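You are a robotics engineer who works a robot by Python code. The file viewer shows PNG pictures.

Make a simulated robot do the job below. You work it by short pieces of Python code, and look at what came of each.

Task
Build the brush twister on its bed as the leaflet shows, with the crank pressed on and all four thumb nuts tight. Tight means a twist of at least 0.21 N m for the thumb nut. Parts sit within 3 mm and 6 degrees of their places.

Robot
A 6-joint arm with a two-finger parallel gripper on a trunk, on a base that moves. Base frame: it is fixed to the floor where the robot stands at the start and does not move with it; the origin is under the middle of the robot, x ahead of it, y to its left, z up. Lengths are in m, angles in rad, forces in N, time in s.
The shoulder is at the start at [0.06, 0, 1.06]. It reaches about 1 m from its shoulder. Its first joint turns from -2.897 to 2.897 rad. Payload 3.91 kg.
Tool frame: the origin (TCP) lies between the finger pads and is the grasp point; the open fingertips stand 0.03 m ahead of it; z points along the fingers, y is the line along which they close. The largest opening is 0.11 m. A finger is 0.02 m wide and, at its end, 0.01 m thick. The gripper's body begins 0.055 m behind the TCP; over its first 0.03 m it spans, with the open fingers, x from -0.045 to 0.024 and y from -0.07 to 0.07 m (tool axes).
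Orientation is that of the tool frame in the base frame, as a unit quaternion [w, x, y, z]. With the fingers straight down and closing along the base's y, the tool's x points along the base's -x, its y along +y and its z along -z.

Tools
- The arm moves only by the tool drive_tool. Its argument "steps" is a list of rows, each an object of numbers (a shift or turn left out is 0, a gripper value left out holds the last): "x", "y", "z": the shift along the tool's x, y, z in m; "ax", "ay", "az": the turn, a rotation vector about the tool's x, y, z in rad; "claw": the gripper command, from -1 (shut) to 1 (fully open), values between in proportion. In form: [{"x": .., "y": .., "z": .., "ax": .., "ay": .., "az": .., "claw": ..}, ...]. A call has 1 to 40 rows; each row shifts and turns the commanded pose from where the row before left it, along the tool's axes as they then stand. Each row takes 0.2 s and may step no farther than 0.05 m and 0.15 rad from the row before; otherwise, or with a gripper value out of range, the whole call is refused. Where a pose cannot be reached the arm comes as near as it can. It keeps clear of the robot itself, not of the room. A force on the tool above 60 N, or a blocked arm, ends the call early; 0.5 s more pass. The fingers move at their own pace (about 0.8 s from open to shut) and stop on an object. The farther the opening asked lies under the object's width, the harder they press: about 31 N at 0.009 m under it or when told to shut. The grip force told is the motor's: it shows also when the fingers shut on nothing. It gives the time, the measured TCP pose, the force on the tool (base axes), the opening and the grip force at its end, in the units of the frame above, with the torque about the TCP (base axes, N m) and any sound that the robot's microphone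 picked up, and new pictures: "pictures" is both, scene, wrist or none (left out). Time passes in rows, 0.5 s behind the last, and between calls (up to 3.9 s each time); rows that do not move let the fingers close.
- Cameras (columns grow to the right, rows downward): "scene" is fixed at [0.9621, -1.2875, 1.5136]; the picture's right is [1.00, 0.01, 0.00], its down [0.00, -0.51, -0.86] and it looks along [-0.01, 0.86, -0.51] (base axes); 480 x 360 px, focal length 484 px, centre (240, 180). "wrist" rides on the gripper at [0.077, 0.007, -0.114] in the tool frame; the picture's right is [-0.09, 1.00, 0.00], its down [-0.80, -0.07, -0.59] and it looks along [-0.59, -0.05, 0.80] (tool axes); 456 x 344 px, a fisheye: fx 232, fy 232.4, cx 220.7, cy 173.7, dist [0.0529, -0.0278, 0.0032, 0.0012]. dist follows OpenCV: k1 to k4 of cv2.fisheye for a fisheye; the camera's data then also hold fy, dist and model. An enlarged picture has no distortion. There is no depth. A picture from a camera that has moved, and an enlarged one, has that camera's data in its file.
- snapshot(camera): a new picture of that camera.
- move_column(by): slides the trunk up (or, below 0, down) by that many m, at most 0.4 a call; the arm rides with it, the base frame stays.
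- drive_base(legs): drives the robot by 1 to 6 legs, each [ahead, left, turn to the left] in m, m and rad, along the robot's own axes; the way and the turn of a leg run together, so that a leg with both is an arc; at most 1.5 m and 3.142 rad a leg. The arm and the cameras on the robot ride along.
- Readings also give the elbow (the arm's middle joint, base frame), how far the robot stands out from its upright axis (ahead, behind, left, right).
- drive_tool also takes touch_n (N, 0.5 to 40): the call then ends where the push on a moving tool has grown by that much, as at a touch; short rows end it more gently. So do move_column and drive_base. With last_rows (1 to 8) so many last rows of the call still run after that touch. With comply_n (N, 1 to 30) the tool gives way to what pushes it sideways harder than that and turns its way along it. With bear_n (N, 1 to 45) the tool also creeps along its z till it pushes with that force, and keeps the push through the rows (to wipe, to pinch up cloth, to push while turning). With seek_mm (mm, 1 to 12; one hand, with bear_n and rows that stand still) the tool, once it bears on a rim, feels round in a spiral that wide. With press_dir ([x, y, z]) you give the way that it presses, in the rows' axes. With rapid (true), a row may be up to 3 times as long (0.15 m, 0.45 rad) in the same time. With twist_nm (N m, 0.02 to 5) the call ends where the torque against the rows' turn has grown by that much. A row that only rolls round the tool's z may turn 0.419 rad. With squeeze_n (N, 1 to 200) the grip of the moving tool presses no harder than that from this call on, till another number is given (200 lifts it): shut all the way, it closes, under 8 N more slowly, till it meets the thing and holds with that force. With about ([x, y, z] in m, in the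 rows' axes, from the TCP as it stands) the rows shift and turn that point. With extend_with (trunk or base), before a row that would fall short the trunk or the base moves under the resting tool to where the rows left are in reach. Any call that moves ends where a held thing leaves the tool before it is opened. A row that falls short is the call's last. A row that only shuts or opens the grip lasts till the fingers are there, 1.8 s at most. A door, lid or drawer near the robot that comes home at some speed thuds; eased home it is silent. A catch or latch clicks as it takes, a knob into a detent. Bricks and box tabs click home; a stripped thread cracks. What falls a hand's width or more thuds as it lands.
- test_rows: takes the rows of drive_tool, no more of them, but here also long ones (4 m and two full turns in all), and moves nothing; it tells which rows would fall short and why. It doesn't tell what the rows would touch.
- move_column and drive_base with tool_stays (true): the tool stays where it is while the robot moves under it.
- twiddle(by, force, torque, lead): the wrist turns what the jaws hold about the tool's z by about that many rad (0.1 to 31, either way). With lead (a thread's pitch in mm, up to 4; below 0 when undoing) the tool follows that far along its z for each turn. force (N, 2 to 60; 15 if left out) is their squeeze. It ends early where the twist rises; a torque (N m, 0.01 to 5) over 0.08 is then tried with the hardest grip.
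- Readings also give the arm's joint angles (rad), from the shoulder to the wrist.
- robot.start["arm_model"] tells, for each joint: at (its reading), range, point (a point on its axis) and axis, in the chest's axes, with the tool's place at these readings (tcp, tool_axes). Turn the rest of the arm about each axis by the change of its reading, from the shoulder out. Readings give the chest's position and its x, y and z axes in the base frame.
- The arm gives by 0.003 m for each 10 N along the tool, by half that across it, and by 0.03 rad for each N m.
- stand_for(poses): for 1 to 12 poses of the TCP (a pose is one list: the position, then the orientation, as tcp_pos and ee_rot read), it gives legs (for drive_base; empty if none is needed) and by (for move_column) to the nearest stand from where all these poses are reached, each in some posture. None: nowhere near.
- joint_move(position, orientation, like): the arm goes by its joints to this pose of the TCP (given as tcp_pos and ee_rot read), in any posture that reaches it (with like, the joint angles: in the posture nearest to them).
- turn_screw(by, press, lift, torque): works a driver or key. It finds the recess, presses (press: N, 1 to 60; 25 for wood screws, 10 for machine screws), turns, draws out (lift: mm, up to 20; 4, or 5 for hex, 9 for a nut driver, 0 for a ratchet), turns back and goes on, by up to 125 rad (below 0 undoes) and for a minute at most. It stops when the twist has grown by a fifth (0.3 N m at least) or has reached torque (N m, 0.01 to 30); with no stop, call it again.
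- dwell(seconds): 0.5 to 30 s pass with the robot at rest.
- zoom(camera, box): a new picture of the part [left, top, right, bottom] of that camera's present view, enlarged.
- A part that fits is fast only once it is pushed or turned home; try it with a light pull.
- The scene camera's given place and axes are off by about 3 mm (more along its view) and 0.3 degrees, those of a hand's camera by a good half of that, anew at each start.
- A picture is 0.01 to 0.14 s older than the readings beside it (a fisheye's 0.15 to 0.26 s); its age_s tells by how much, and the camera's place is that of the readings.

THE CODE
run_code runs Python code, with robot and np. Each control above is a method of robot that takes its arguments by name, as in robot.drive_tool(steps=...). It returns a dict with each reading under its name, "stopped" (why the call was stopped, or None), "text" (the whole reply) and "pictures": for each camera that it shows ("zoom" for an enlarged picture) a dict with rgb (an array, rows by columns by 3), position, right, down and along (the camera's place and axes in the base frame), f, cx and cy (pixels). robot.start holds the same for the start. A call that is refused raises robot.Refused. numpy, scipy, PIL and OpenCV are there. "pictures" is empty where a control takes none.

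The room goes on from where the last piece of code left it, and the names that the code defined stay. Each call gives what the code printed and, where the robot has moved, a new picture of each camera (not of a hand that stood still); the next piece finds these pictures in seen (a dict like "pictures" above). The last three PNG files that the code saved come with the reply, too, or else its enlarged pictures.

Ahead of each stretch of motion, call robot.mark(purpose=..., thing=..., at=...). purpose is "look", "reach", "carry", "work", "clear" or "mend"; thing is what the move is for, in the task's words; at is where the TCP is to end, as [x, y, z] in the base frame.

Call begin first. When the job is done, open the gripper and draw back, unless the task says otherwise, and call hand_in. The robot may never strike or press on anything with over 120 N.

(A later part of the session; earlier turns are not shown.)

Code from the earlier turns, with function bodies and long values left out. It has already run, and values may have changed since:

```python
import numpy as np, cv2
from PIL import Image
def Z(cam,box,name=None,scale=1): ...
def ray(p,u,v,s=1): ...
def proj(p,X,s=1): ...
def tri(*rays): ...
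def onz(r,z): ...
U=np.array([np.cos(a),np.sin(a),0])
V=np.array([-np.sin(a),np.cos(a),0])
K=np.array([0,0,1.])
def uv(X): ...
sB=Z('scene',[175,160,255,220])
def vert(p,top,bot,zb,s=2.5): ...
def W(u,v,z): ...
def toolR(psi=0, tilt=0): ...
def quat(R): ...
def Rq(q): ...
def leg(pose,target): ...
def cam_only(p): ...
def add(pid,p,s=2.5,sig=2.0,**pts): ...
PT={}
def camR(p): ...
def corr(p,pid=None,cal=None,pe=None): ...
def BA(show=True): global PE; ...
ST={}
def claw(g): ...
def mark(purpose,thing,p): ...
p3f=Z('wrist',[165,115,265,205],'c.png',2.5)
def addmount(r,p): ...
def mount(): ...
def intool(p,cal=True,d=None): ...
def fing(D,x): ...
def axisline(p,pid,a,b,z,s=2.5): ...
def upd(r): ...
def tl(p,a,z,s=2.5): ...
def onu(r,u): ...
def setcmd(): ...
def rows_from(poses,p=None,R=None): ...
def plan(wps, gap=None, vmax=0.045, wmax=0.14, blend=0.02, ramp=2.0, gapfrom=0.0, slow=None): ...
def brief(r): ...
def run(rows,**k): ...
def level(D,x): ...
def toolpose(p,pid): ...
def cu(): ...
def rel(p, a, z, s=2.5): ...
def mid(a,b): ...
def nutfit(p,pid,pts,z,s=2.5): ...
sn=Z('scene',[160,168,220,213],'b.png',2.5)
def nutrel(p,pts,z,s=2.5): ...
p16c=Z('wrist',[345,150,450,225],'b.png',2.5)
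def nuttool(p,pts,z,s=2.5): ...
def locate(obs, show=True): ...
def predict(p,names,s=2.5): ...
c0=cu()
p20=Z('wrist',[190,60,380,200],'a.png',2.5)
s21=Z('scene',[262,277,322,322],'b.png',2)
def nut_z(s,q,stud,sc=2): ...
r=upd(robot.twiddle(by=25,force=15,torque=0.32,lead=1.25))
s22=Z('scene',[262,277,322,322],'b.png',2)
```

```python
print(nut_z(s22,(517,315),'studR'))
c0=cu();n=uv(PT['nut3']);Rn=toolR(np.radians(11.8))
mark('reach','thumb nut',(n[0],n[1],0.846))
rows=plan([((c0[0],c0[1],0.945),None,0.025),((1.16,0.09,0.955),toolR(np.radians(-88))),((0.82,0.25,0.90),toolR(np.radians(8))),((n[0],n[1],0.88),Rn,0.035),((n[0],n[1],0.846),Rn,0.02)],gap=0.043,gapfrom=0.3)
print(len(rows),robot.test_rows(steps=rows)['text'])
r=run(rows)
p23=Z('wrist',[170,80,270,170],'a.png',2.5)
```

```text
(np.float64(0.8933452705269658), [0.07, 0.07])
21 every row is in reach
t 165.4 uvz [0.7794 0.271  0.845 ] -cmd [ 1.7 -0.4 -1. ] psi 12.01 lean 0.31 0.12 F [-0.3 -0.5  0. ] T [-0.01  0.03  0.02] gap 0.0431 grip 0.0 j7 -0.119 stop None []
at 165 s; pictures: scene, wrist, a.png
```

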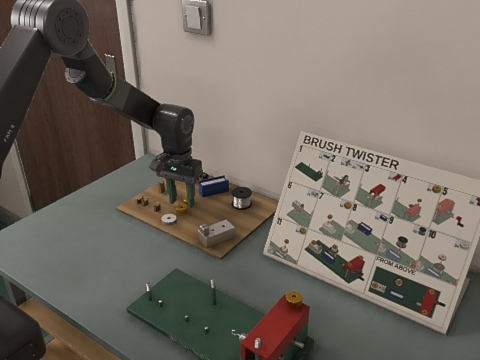

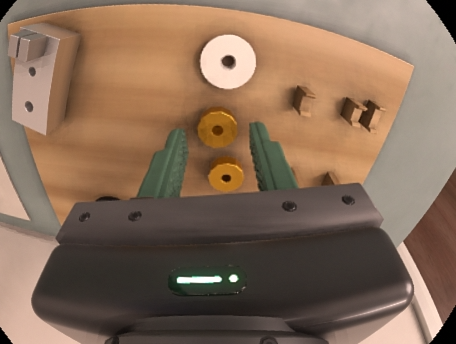

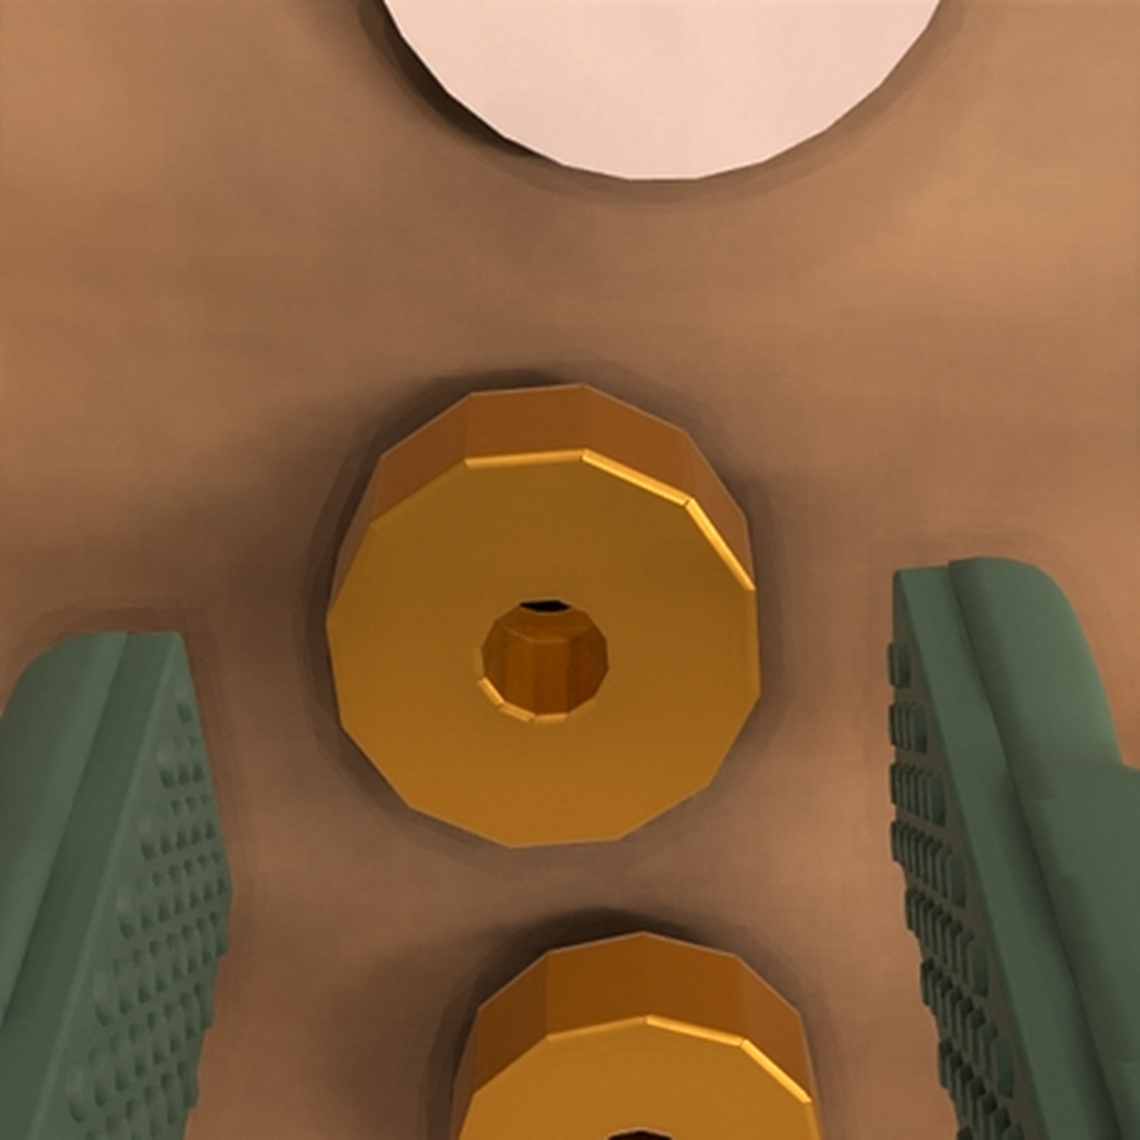

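```python
f,fl=nutrel(p23,[(465,459),(584,450),(690,500),(757,590),(760,695),(708,788),(619,840),(511,847),(410,807),(341,723),(327,617),(371,522)],0.8044);print(f,fl)
assert np.abs(f[:2]).max()<0.003
c0=cu();mark('reach','thumb nut',(n[0],n[1],0.8235))
r=run(plan([(c0+[f[0]*0.7,f[1],0.8237-ST['p'][2]],None)],vmax=0.014,ramp=1)+[{},{'claw':-1}])
p24=Z('wrist',[170,90,270,180],'a.png',2.5)
assert 0.027<r['finger_gap']<0.030
c0=cu();sN=uv(PT['studN']);R1=toolR(np.radians(11.8))
mark('carry','thumb nut',(sN[0],sN[1],0.963))
rows=plan([((c0[0],c0[1],0.865),None,0.025),((0.82,0.23,0.92),None),((1.19,-0.02,0.975),R1),((sN[0],sN[1],0.975),R1,0.03),((sN[0],sN[1],0.963),R1,0.015)])
r=run(rows)
p25=Z('wrist',[160,70,290,195],'b.png',2.5);print(predict(p25,['studN','cFR','cFL','wiFL','woFL']))
p25b=Z('wrist',[320,80,456,200],'c.png',2.5);print(predict(p25b,['studA','pin1','pin2','pin3','studS','bedFL','bedBL']))
```

```text
[ 0.0006 -0.0001  0.0149] 11.428665443630866
t 167.6 uvz [0.7794 0.272  0.8249] -cmd [1.2 0.7 0.2] psi 12.03 lean 0.33 -0.03 F [0.3 0.6 0.7] T [-0.03  0.03  0.  ] gap 0.0284 grip 30.6 j7 -0.119 stop None ['mean force: [-0.13, -0.07, -0.01]']
t 172.3 uvz [ 1.2301 -0.0432  0.9635] -cmd [ 1.1 -0.6  0.5] psi 11.96 lean 0.32 0.04 F [ 0.4 -0.7 -0.7] T [ 0.02 -0.01 -0.01] gap 0.0284 grip 31.1 j7 -1.108 stop None []
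{'studN': [525.0, 459.0], 'cFR': [290.0, 272.0], 'cFL': [783.0, 328.0], 'wiFL': [754.0, 235.0], 'woFL': [316.0, 178.0]}
{'studA': [535.0, 697.0], 'pin1': [365.0, 637.0], 'pin2': [153.0, 612.0], 'pin3': [-3.0, 594.0], 'studS': [83.0, 881.0], 'bedFL': [590.0, 503.0], 'bedBL': [307.0, 875.0]}
at 172 s; pictures: scene, wrist, a.png, b.png, c.png
```

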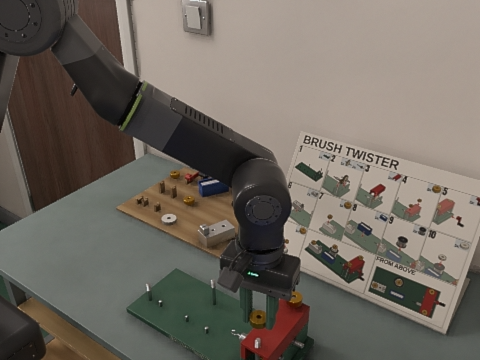

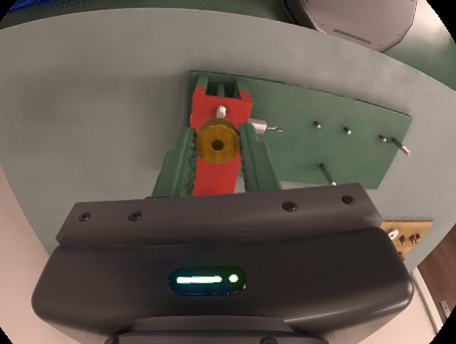

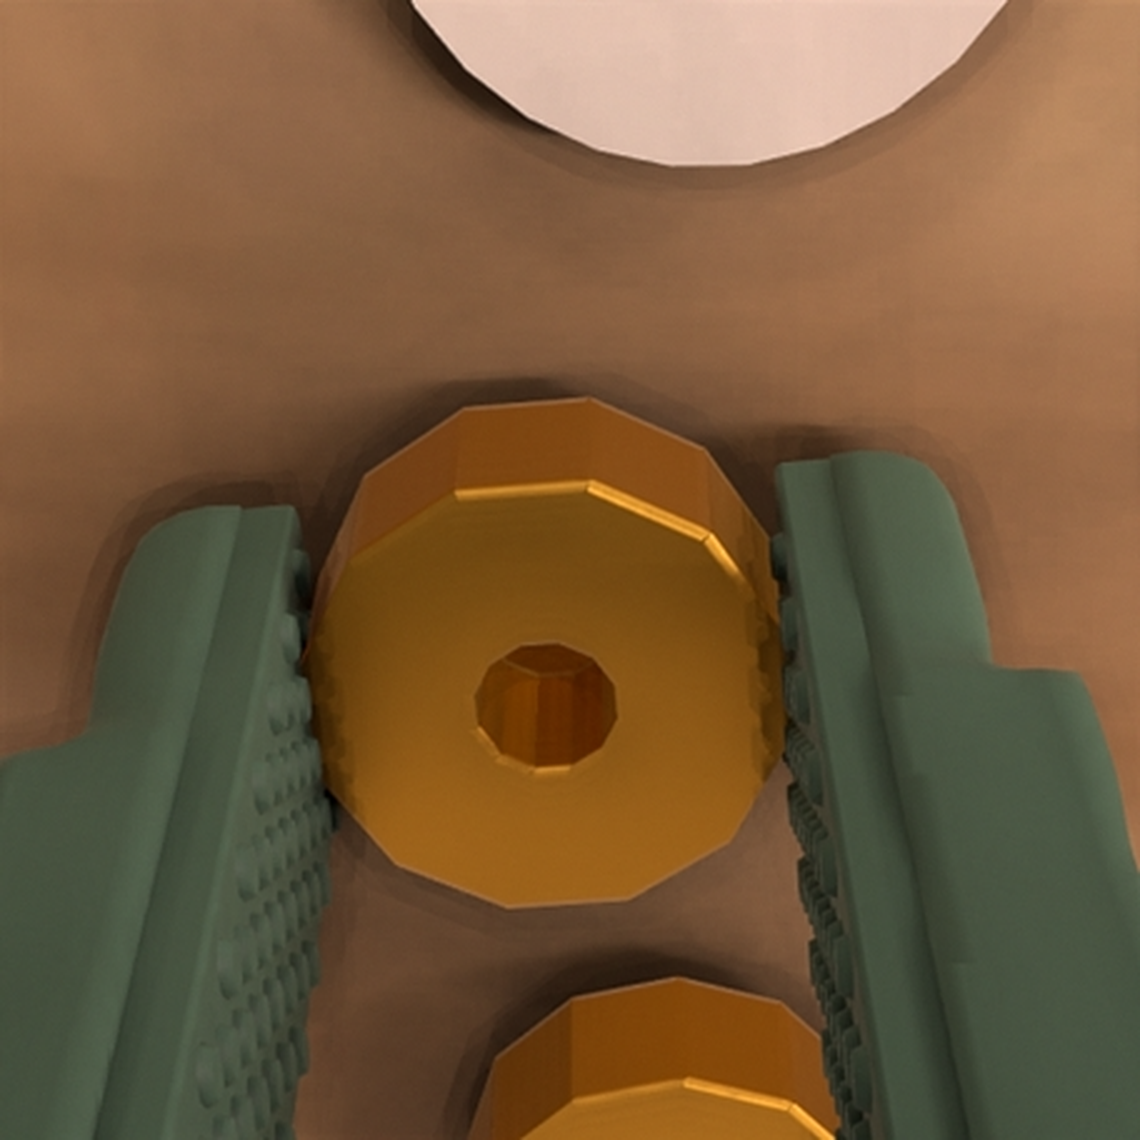

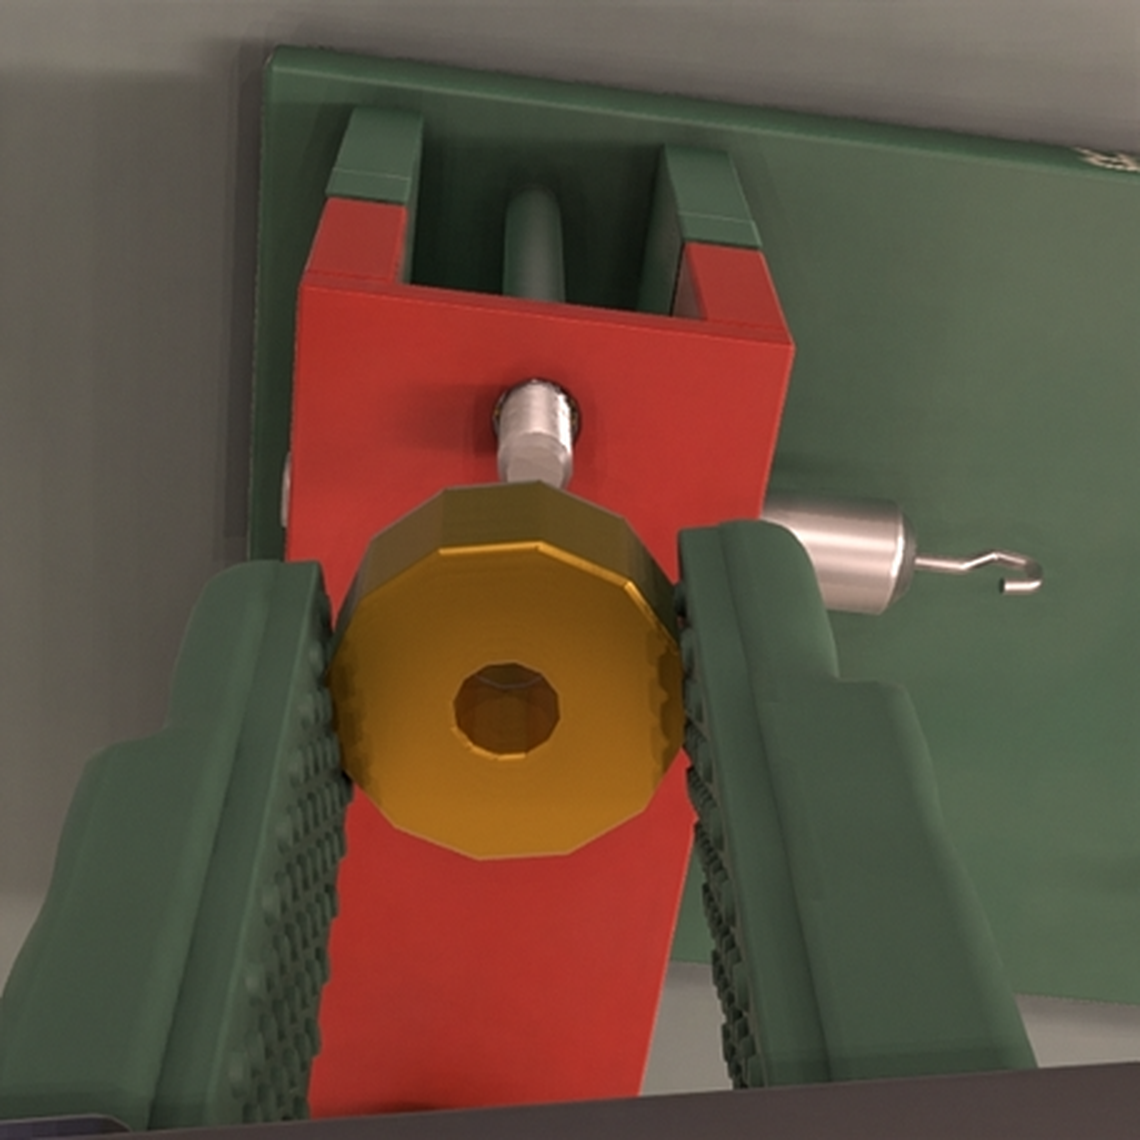

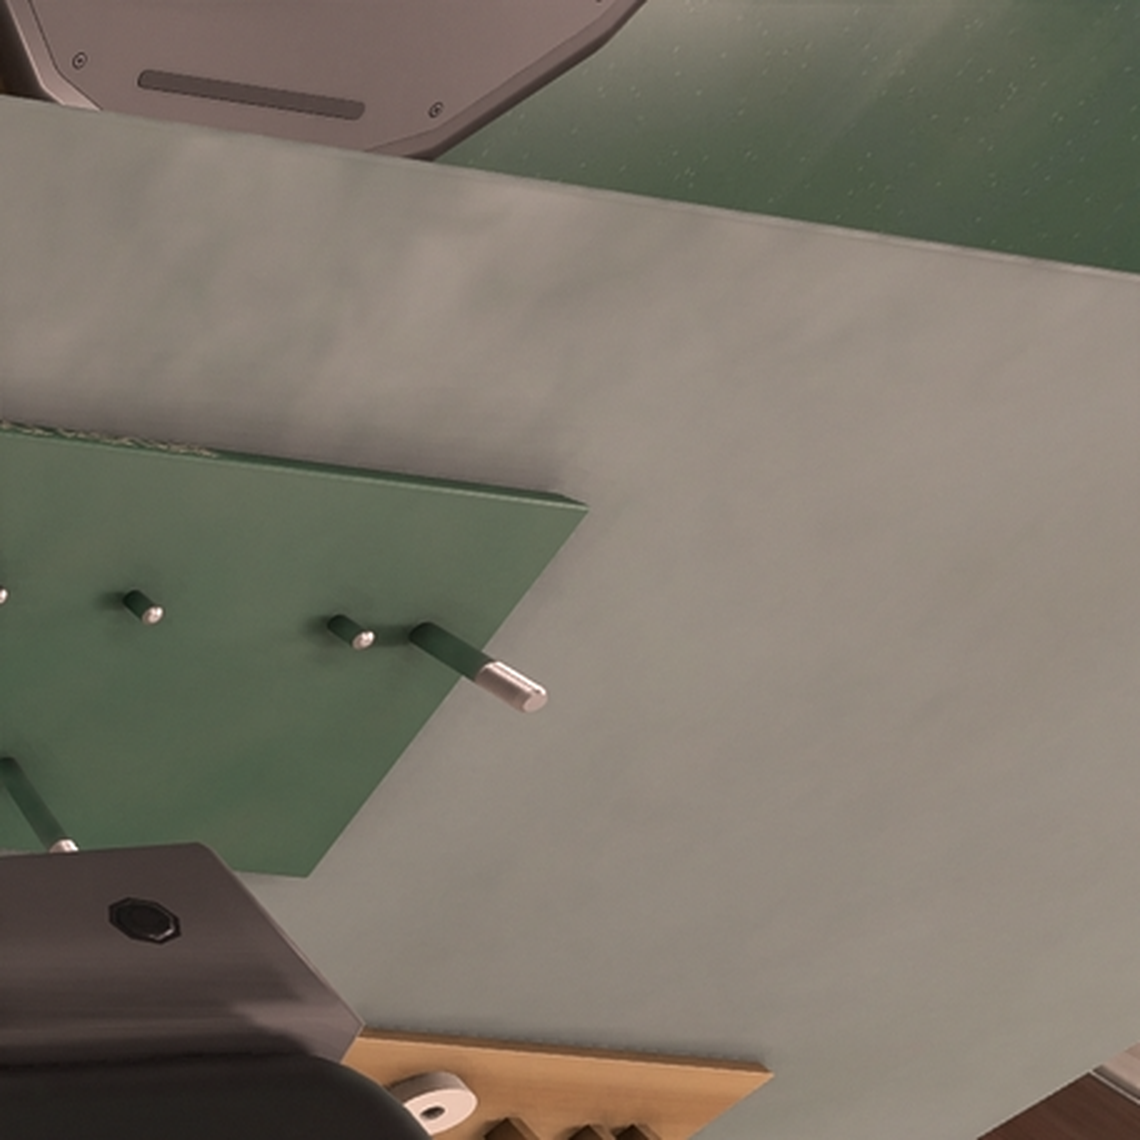

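```python
print(nuttool(p24,[(455,491),(589,481),(708,534),(731,841),(632,899),(510,908),(396,865),(349,562)],0.0195))
tp,tR=locate([(p25,2.5,dict(studN=(534,476),cFR=(301,287),cFL=(794,345),wiFL=(763,249),woFL=(326,196))),(p25b,2.5,dict(studA=(534,701),pin1=(365,640),pin2=(153,616),bedFL=(589,507),bedBL=(307,877)))])
d=uv(PT['studN'])-uv(tp+tR@np.array([-0.0002,0,0.0372]));print(d*1e3)
```

```text
[-0.0004 -0.0003  0.0149]
located [ 1.2314 -0.0448  0.9636] corr mm [ 1.34 -1.62  0.12] res [ 0.7 -0.5  0.1  0.7 -1.3 -0.8 -0.7  0.2 -0.2 -1.5  0.5  0.5  0.4  0.7  0.5  0.5  0.2  0.6  0.2  0.2]
[ -2.5631   2.0467 -35.76  ]
at 172 s; pictures: none, as the robot has not moved
```

```python
c0=cu();mark('carry','thumb nut',(sN[0],sN[1],0.932))
e=np.array([d[0],d[1],0])*0.95
r=run(plan([(c0+e+[0,0,-0.015],None),(c0+e+[0,0,-0.0315],None)],vmax=0.016,ramp=1,blend=0.004))
p26=Z('wrist',[160,70,290,195],'b.png',2.5);print(predict(p26,['cFR','cFL','wiFL','woFL']))
p26b=Z('wrist',[320,110,440,200],'c.png',2.5);print(predict(p26b,['studA','pin1','pin2','pin3','bedFL']))
```

```text
t 173.3 uvz [ 1.2271 -0.0437  0.9326] -cmd [ 0.6 -3.1  1.1] psi 12.03 lean 0.23 -0.07 F [ 0.2 -0.1 -0.9] T [ 0.01 -0.   -0.01] gap 0.0284 grip 30.7 j7 -1.103 stop None []
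{'cFR': [222.0, 376.0], 'cFL': [785.0, 438.0], 'wiFL': [752.0, 320.0], 'woFL': [260.0, 257.0]}
{'studA': [814.0, 661.0], 'pin1': [561.0, 568.0], 'pin2': [257.0, 533.0], 'pin3': [33.0, 508.0], 'bedFL': [887.0, 378.0]}
at 173 s; pictures: scene, wrist, b.png, c.png
```

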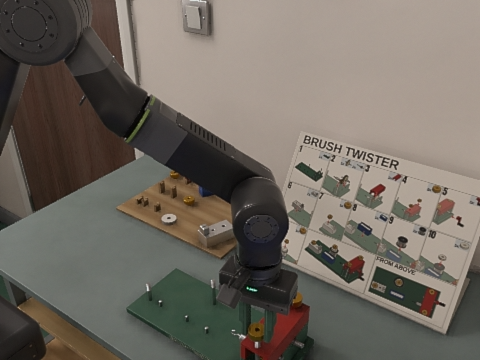

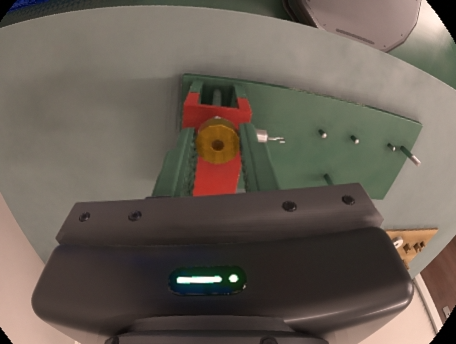

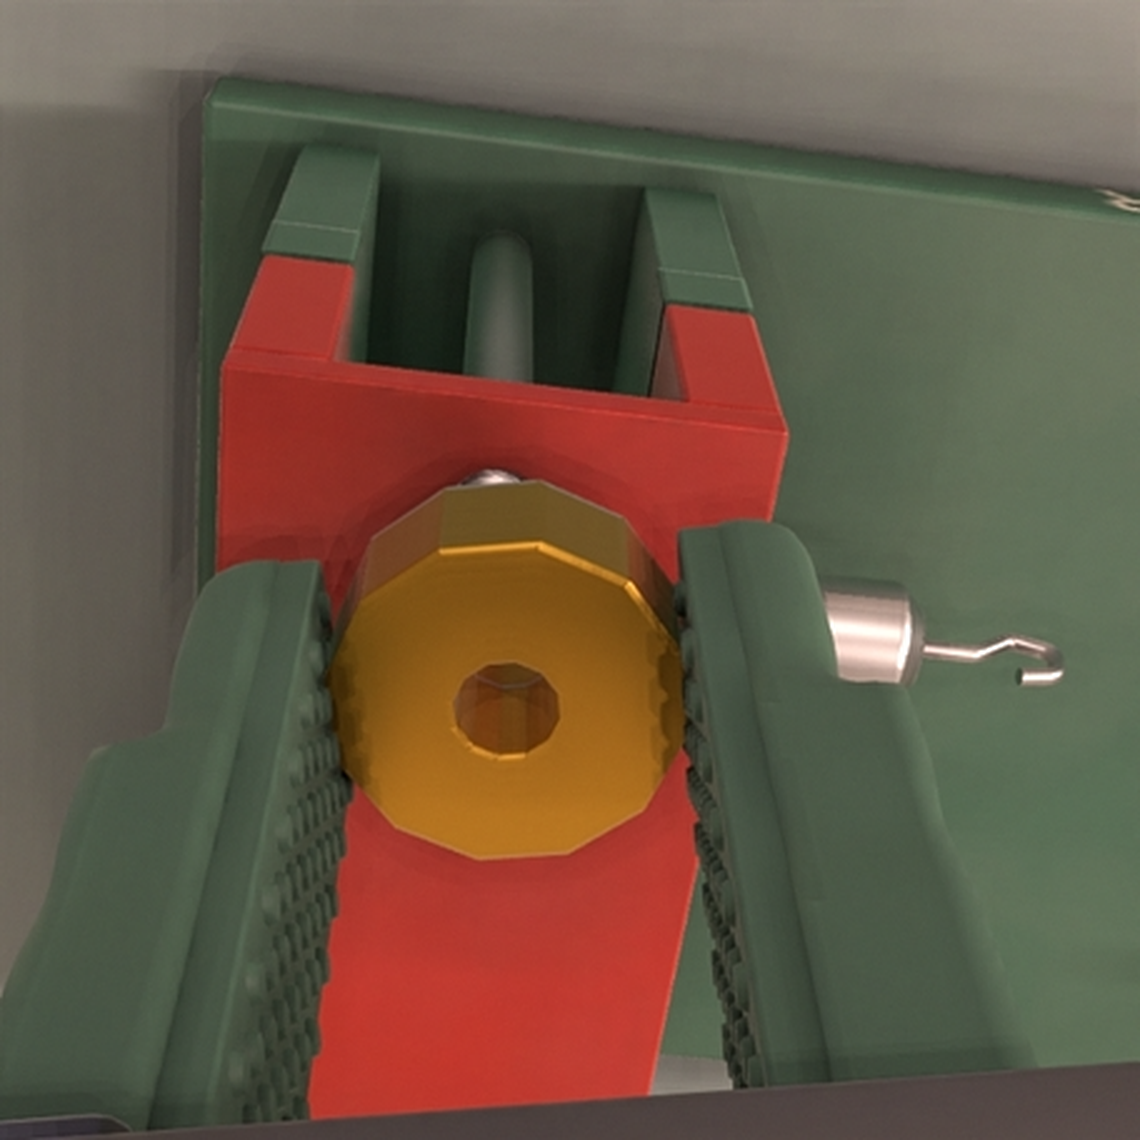

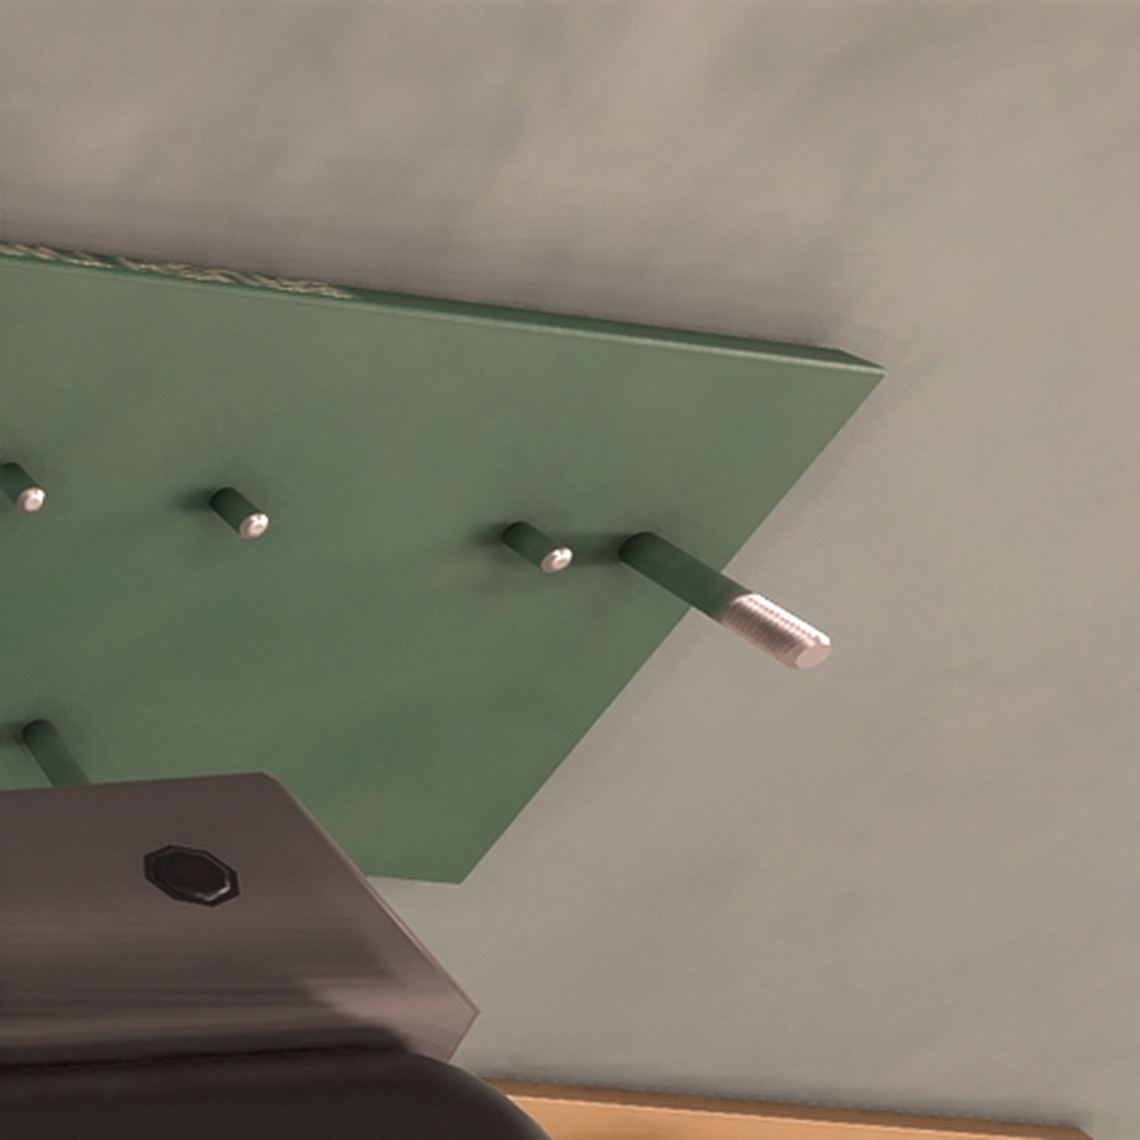

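```python
tp,tR=locate([(p26,2.5,dict(cFR=(222,364),cFL=(789,432),wiFL=(753,312),woFL=(261,250))),(p26b,2.5,dict(studA=(813,656),pin1=(558,561),pin2=(255,526),pin3=(32,501),bedFL=(887,372),bedBL=(459,883)))])
d=uv(PT['studN'])-uv(tp+tR@np.array([-0.0002,-0.0001,0.0372]));print(d*1e3)
if np.abs(d[:2]).max()<0.002:
    c0=cu();e=np.array([d[0],d[1],0])*0.8;mark('carry','thumb nut',(sN[0],sN[1],0.918))
    r=run(plan([(c0+e+[0,0,-0.002],None),(c0+e+[0,0,-0.019],None)],vmax=0.0035,ramp=1,blend=0.001),touch_n=6)
    s27=Z('scene',[230,312,294,360],'b.png',2)
```

```text
located [ 1.2272 -0.0431  0.9332] corr mm [0.06 0.61 0.7 ] res [ 0.8  1.4 -1.5 -1.8 -0.2 -0.1  0.  -0.6 -0.1 -0.2  1.   0.8  0.9  1.2  0.4  0.9 -0.8  0.3  0.5  0.6]
[ 1.6476  0.3673 -5.3997]
t 175.1 uvz [ 1.2283 -0.0424  0.9186] -cmd [ 0.4 -2.1  6.1] psi 11.97 lean 0.35 -0.08 F [ 1.5 -2.2  0. ] T [-0.08 -0.04  0.01] gap 0.0283 grip 30.8 j7 -1.101 stop stopped in row 6: the force on the tool changed by as much as was asked; the commanded pose now lies on the row's line, as far along as the tool got ["stopped in row 6: the force on the tool changed by as much as was asked; the commanded pose now lies on the row's line, as far along as the tool got"]
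  (cmd reset to measured)
at 175 s; pictures: scene, wrist, b.png
```

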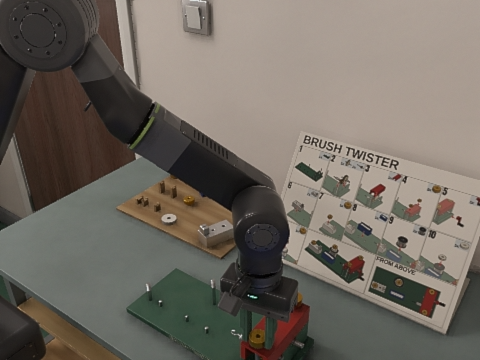

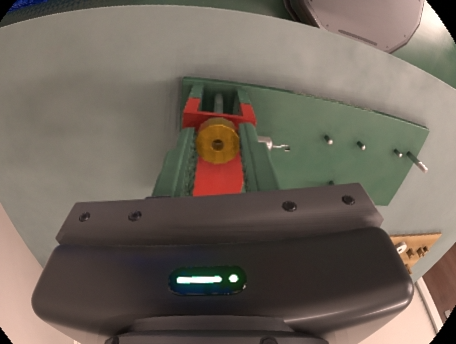

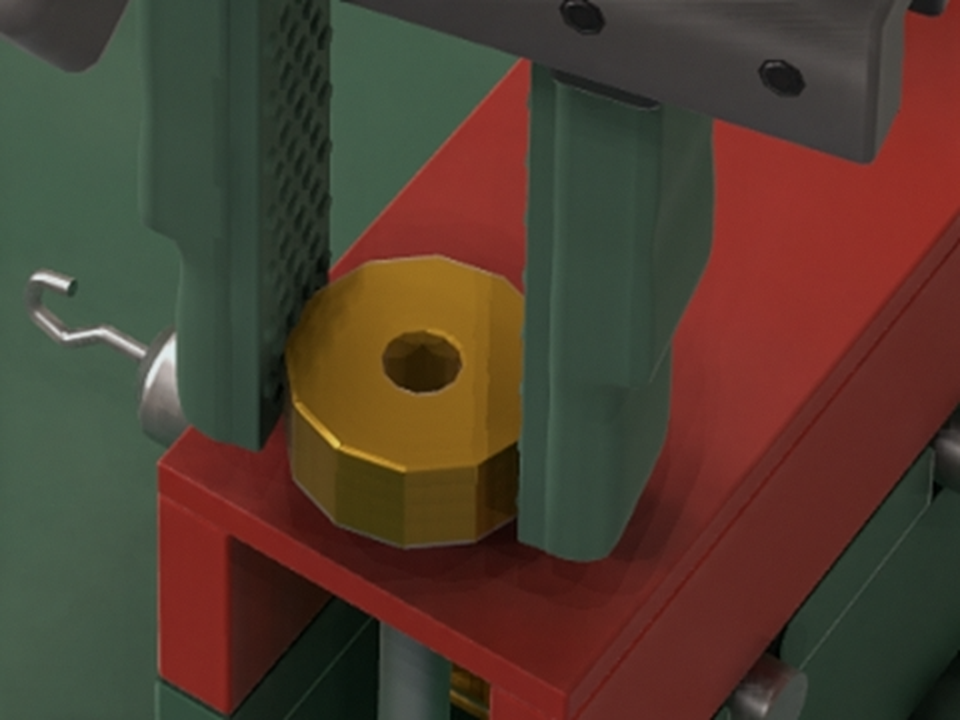

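```python
print(nut_z(s27,(422,362),'studN'))
mark('work','thumb nut',(sN[0],sN[1],0.913))
r=upd(robot.twiddle(by=31,force=15,torque=0.32,lead=1.25));brief(r);setcmd()
s28=Z('scene',[230,312,294,360],'a.png',2)
if r['stopped'] is None:
    r=upd(robot.twiddle(by=12,force=15,torque=0.32,lead=1.25));brief(r);setcmd()
    s29=Z('scene',[230,312,294,360],'b.png',2)
p29=Z('wrist',[170,90,270,180],'c.png',2)
```

```text
(np.float64(0.8983958562415397), [0.06, 0.06])
t 234.4 uvz [ 1.2298 -0.0434  0.9142] -cmd [ 1.6 -1.  -4.5] psi 162.34 lean -0.31 -0.65 F [-1.1 -0.2 -0.7] T [ 0.02  0.01 -0.02] gap 0.0445 grip 0.0 j7 2.559 stop None ['mean force: [-0.38, 0.34, -0.3]', 'fingers rolled: 19.373', 'strokes: 7']
t 270.6 uvz [ 1.2284 -0.0426  0.9136] -cmd [-1.4  0.9 -0.5] psi 171.78 lean -0.49 0.04 F [ 0.3  0.3 -0.1] T [ 0.06 -0.   -0.03] gap 0.0445 grip 0.0 j7 2.381 stop it turns too hard, or the strokes slip, at about 0.29 N m ['mean force: [-0.36, 0.0, -0.22]', 'fingers rolled: 5.585', 'strokes: 4', 'stopped: it turns too hard, or the strokes slip, at about 0.29 N m']
at 271 s; pictures: scene, wrist, a.png, b.png, c.png
```

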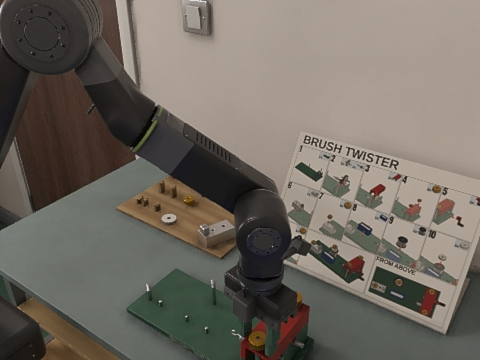

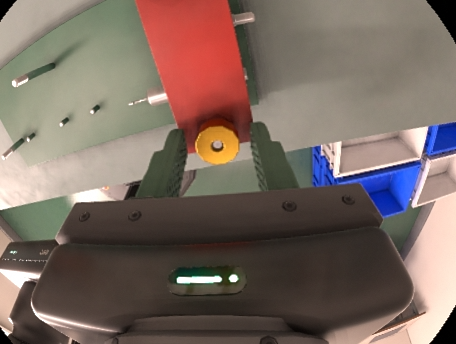

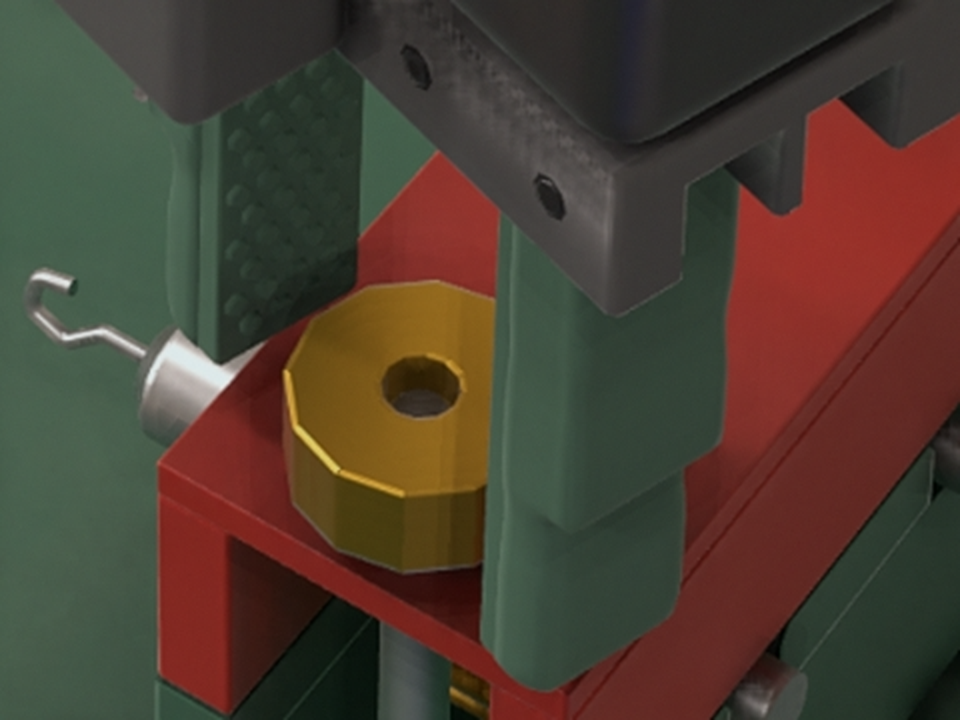

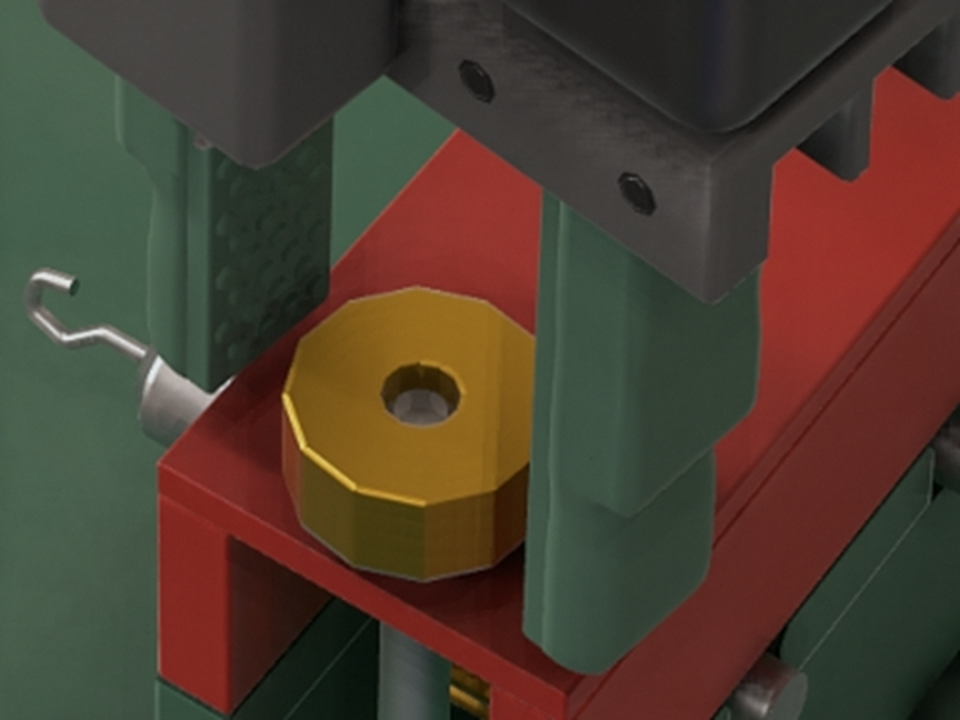

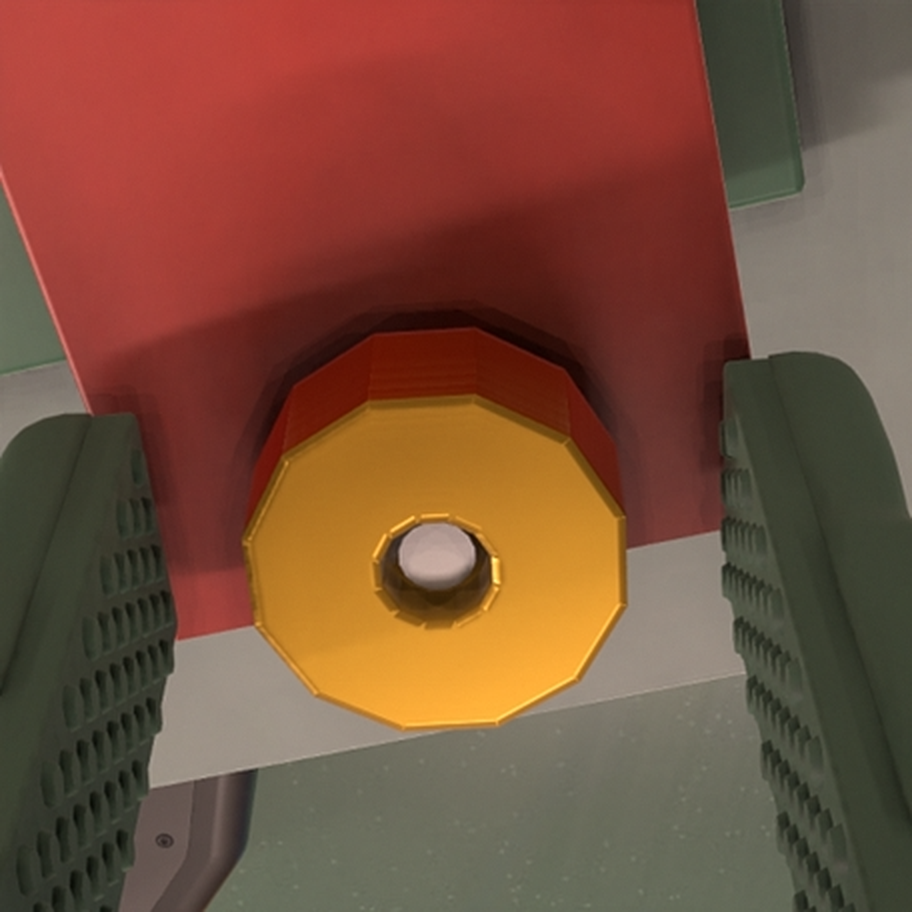

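```python
print(nut_z(s29,(421,394),'studN'))
sk=Z('scene',[178,164,218,194],'a.png',2.5)
pk=Z('wrist',[215,0,275,45],'b.png',2)
ss=Z('scene',[275,325,315,355],'c.png',2)
```

```text
(np.float64(0.8934418934663398), [0.05, 0.05])
at 271 s; pictures: a.png, b.png, c.png
```

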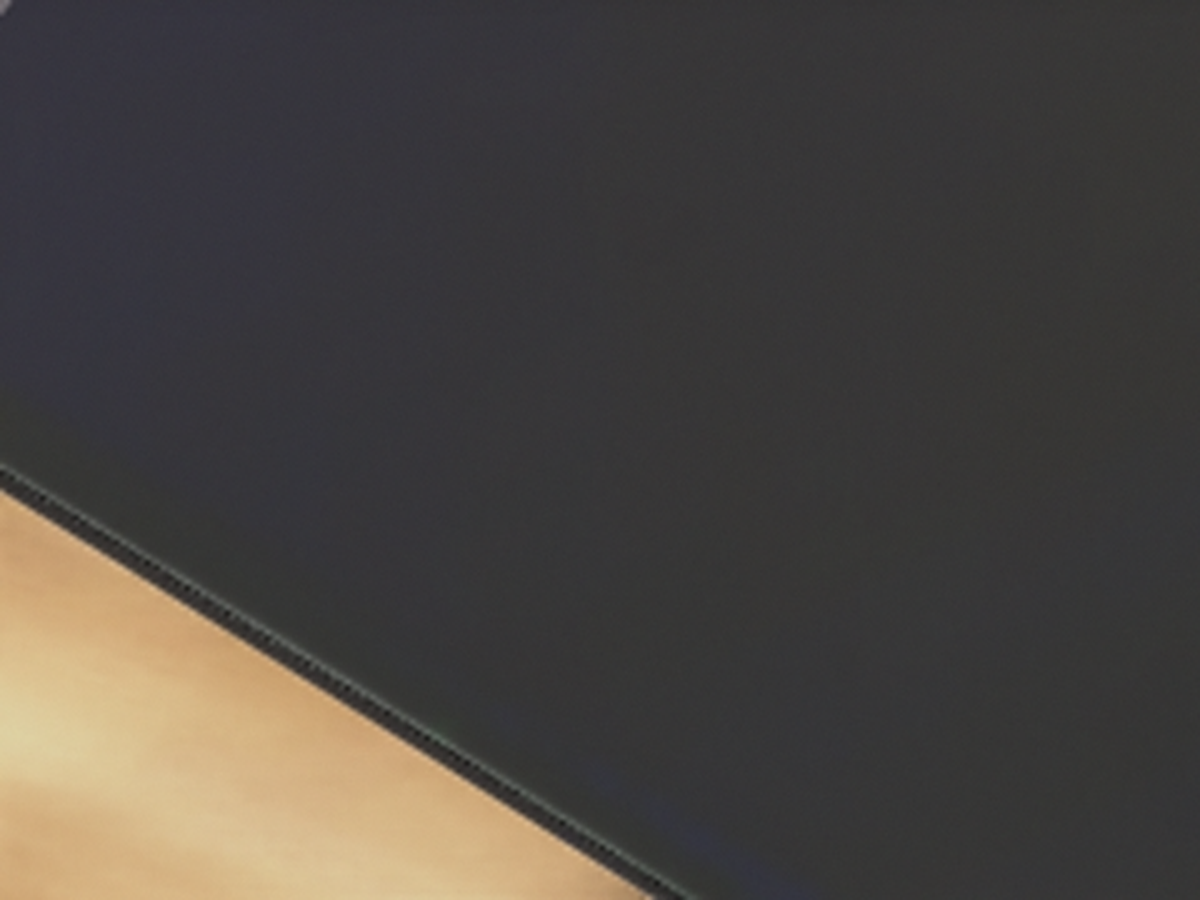

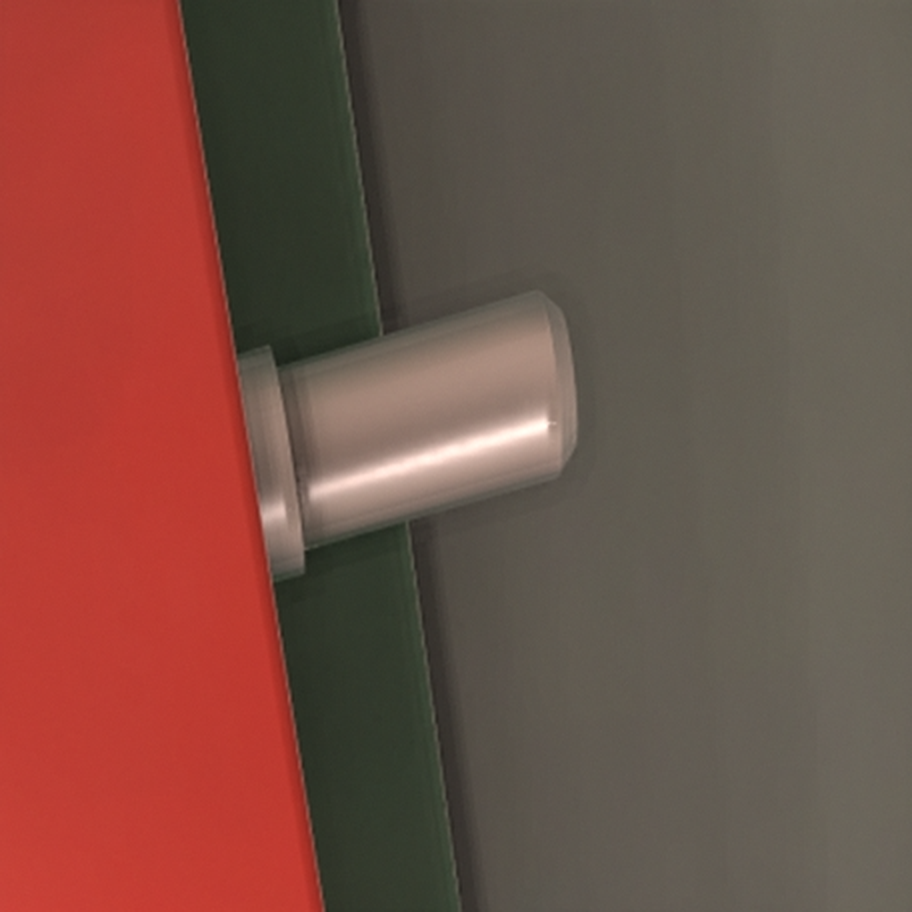

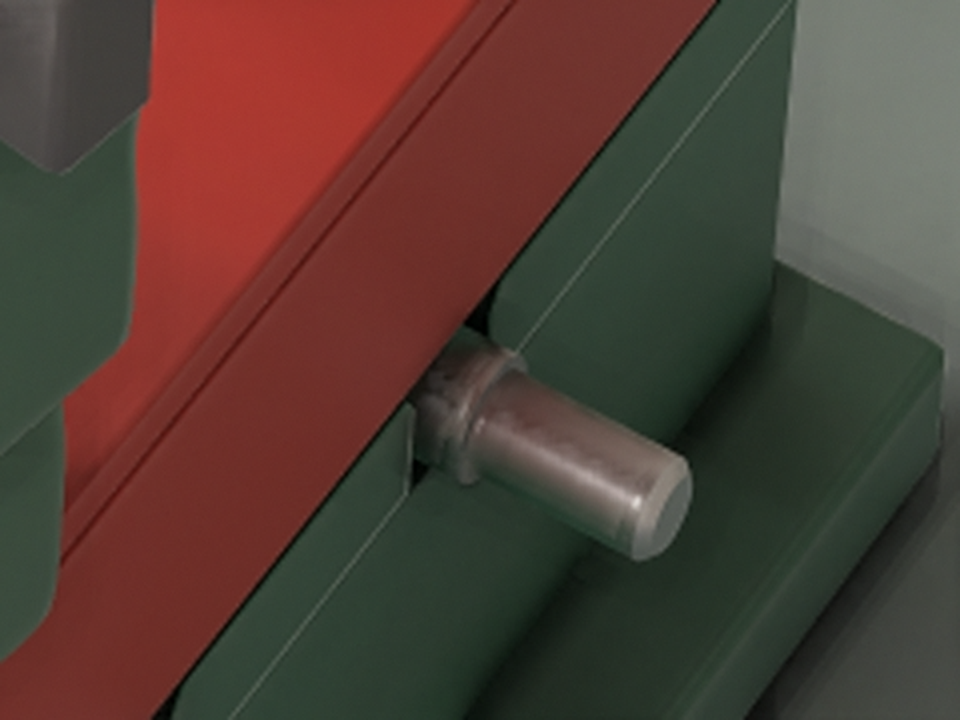

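```python
def axis_vz(views,dirn):
    A=[];b=[]
    for c,pts,s in views:
        d=np.mean([ray(c,*q,s)[1] for q in pts],0);n=np.cross(d,dirn);n/=np.linalg.norm(n)
        A.append([n@V,n@K]);b.append(n@(c['position']-0.69*U))
    return np.linalg.lstsq(np.array(A),np.array(b),rcond=None)[:2]
ax=np.cos(-0.0105)*U+np.sin(-0.0105)*V
c3=corr(p3f,'w3');c16=corr(p16c,'w16');cB=corr(sB);cn=corr(sn)
vz,e=axis_vz([(c3,[(669,633),(683,813),(534,640),(550,822)],2.5),(c16,[(590,516),(590,637)],2.5),(cB,[(200,199),(165,290)],2.5)],ax);print('hub axis',vz,e)
zh=vz[1]
print('mouth',axisline(p3f,'w3',(669,633),(683,813),zh),'armside',axisline(p3f,'w3',(534,640),(550,822),zh))
print('arm near top corner',uv(tri(ray(c3,482,700,2.5),ray(cB,223,266,2.5),ray(c16,527,562,2.5))[0]),uv(tri(ray(c3,528,698,2.5),ray(cB,209,262,2.5),ray(c16,551,560,2.5))[0]))
print('arm near bottom',uv(tri(ray(c3,487,631,2.5),ray(cB,225,322,2.5),ray(c16,458,511,2.5))[0]))
print('arm far top',uv(tri(ray(cB,392,161,2.5),ray(c16,362,777,2.5))[0]))
print('handle end',uv(onz(ray(cB,488,244,2.5),zh)),'wall',uv(onz(ray(c16,600,762,2.5),0.7815)),uv(onz(ray(c16,1100,755,2.5),0.7815)),'tray edge',uv(onz(ray(c16,650,745,2.5),0.787)))
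print('shaft end',uv(onz(ray(corr(ss),668,510,2),0.8345)),uv(PT['shaft']))
Image.fromarray(sB['rgb'][40:170,40:220]).resize((1080,780),Image.LANCZOS).save('a.png')
```

```text
hub axis [0.4007 0.8057] [0.]
mouth (array([0.6832, 0.401 , 0.8057]), np.float64(0.024120659992596934)) armside (array([0.6977, 0.4007, 0.8057]), np.float64(0.02444906776069224))
arm near top corner [0.7028 0.3916 0.8117] [0.6981 0.3924 0.8107]
arm near bottom [0.7027 0.3919 0.7987]
arm far top [0.6972 0.4483 0.8071]
handle end [0.7321 0.4353 0.8057] wall [0.6152 0.4772 0.7815] [0.5104 0.4778 0.7815] tray edge [0.6169 0.4653 0.787 ]
shaft end [1.2742 0.0321 0.8345] [1.2735 0.032  0.8341]
at 271 s; pictures: a.png
```

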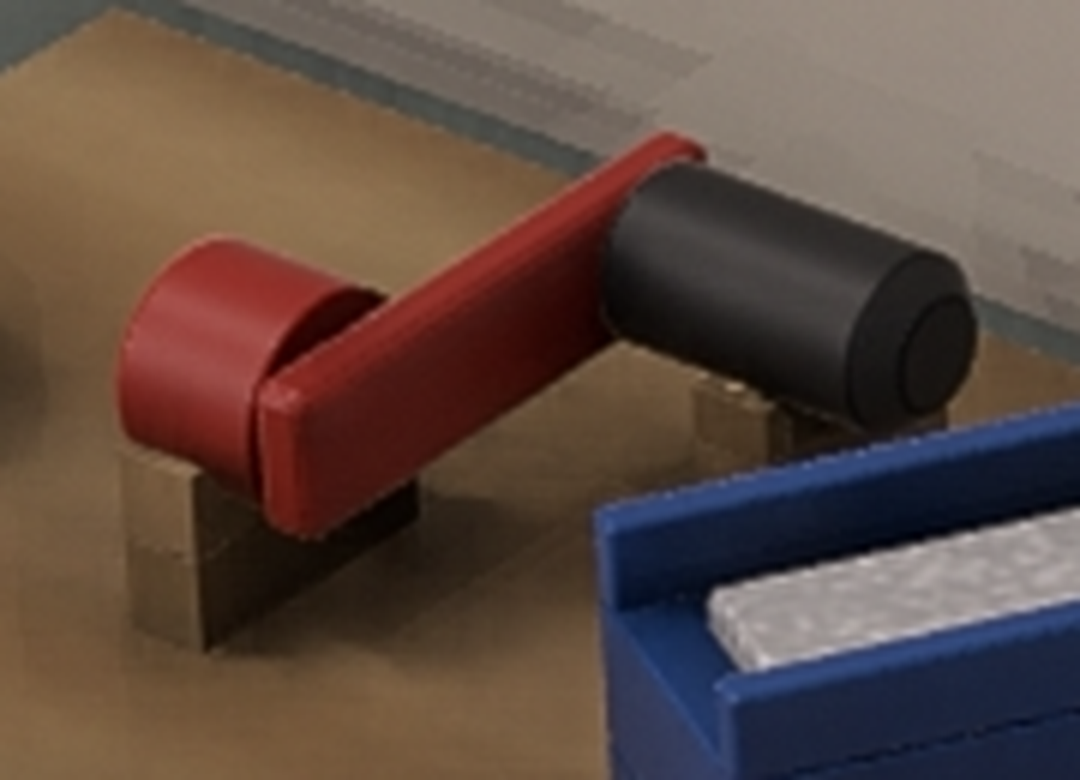

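```python
c0=cu();th=np.radians(18);Rk=toolR(np.radians(-0.6),th)
Gk=np.array([0.715,0.4343,0.8055])-0.024*uv(Rk[:,2]);Hk=Gk-0.03*uv(Rk[:,2]);print(Gk,Hk)
mark('reach','crank',Hk)
rows=plan([((c0[0],c0[1],0.945),None,0.025),((1.15,0.03,0.965),toolR(np.radians(-160))),((0.93,0.20,0.955),toolR(np.radians(-80))),((0.735,0.37,0.915),toolR(np.radians(-6),th*0.85)),(Hk-0.03*uv(Rk[:,2]),Rk,0.03),(Hk,Rk,0.018)],gap=0.047,gapfrom=0.3,wmax=0.147)
print(len(rows),robot.test_rows(steps=rows)['text'])
r=run(rows)
p30=Z('wrist',[150,50,290,190],'a.png',2.5)
s30=Z('scene',[165,155,229,203],'b.png',2.5)
```

```text
[0.715  0.4269 0.8283] [0.715  0.4176 0.8569]
29 every row is in reach
t 277.3 uvz [0.7144 0.4167 0.8563] -cmd [-0.6 -0.9 -0.6] psi -0.67 lean 0.16 17.38 F [ 0.5 -0.7 -0.6] T [ 0.02  0.02 -0.02] gap 0.0474 grip 0.0 j7 0.225 stop None []
at 277 s; pictures: scene, wrist, a.png, b.png
```

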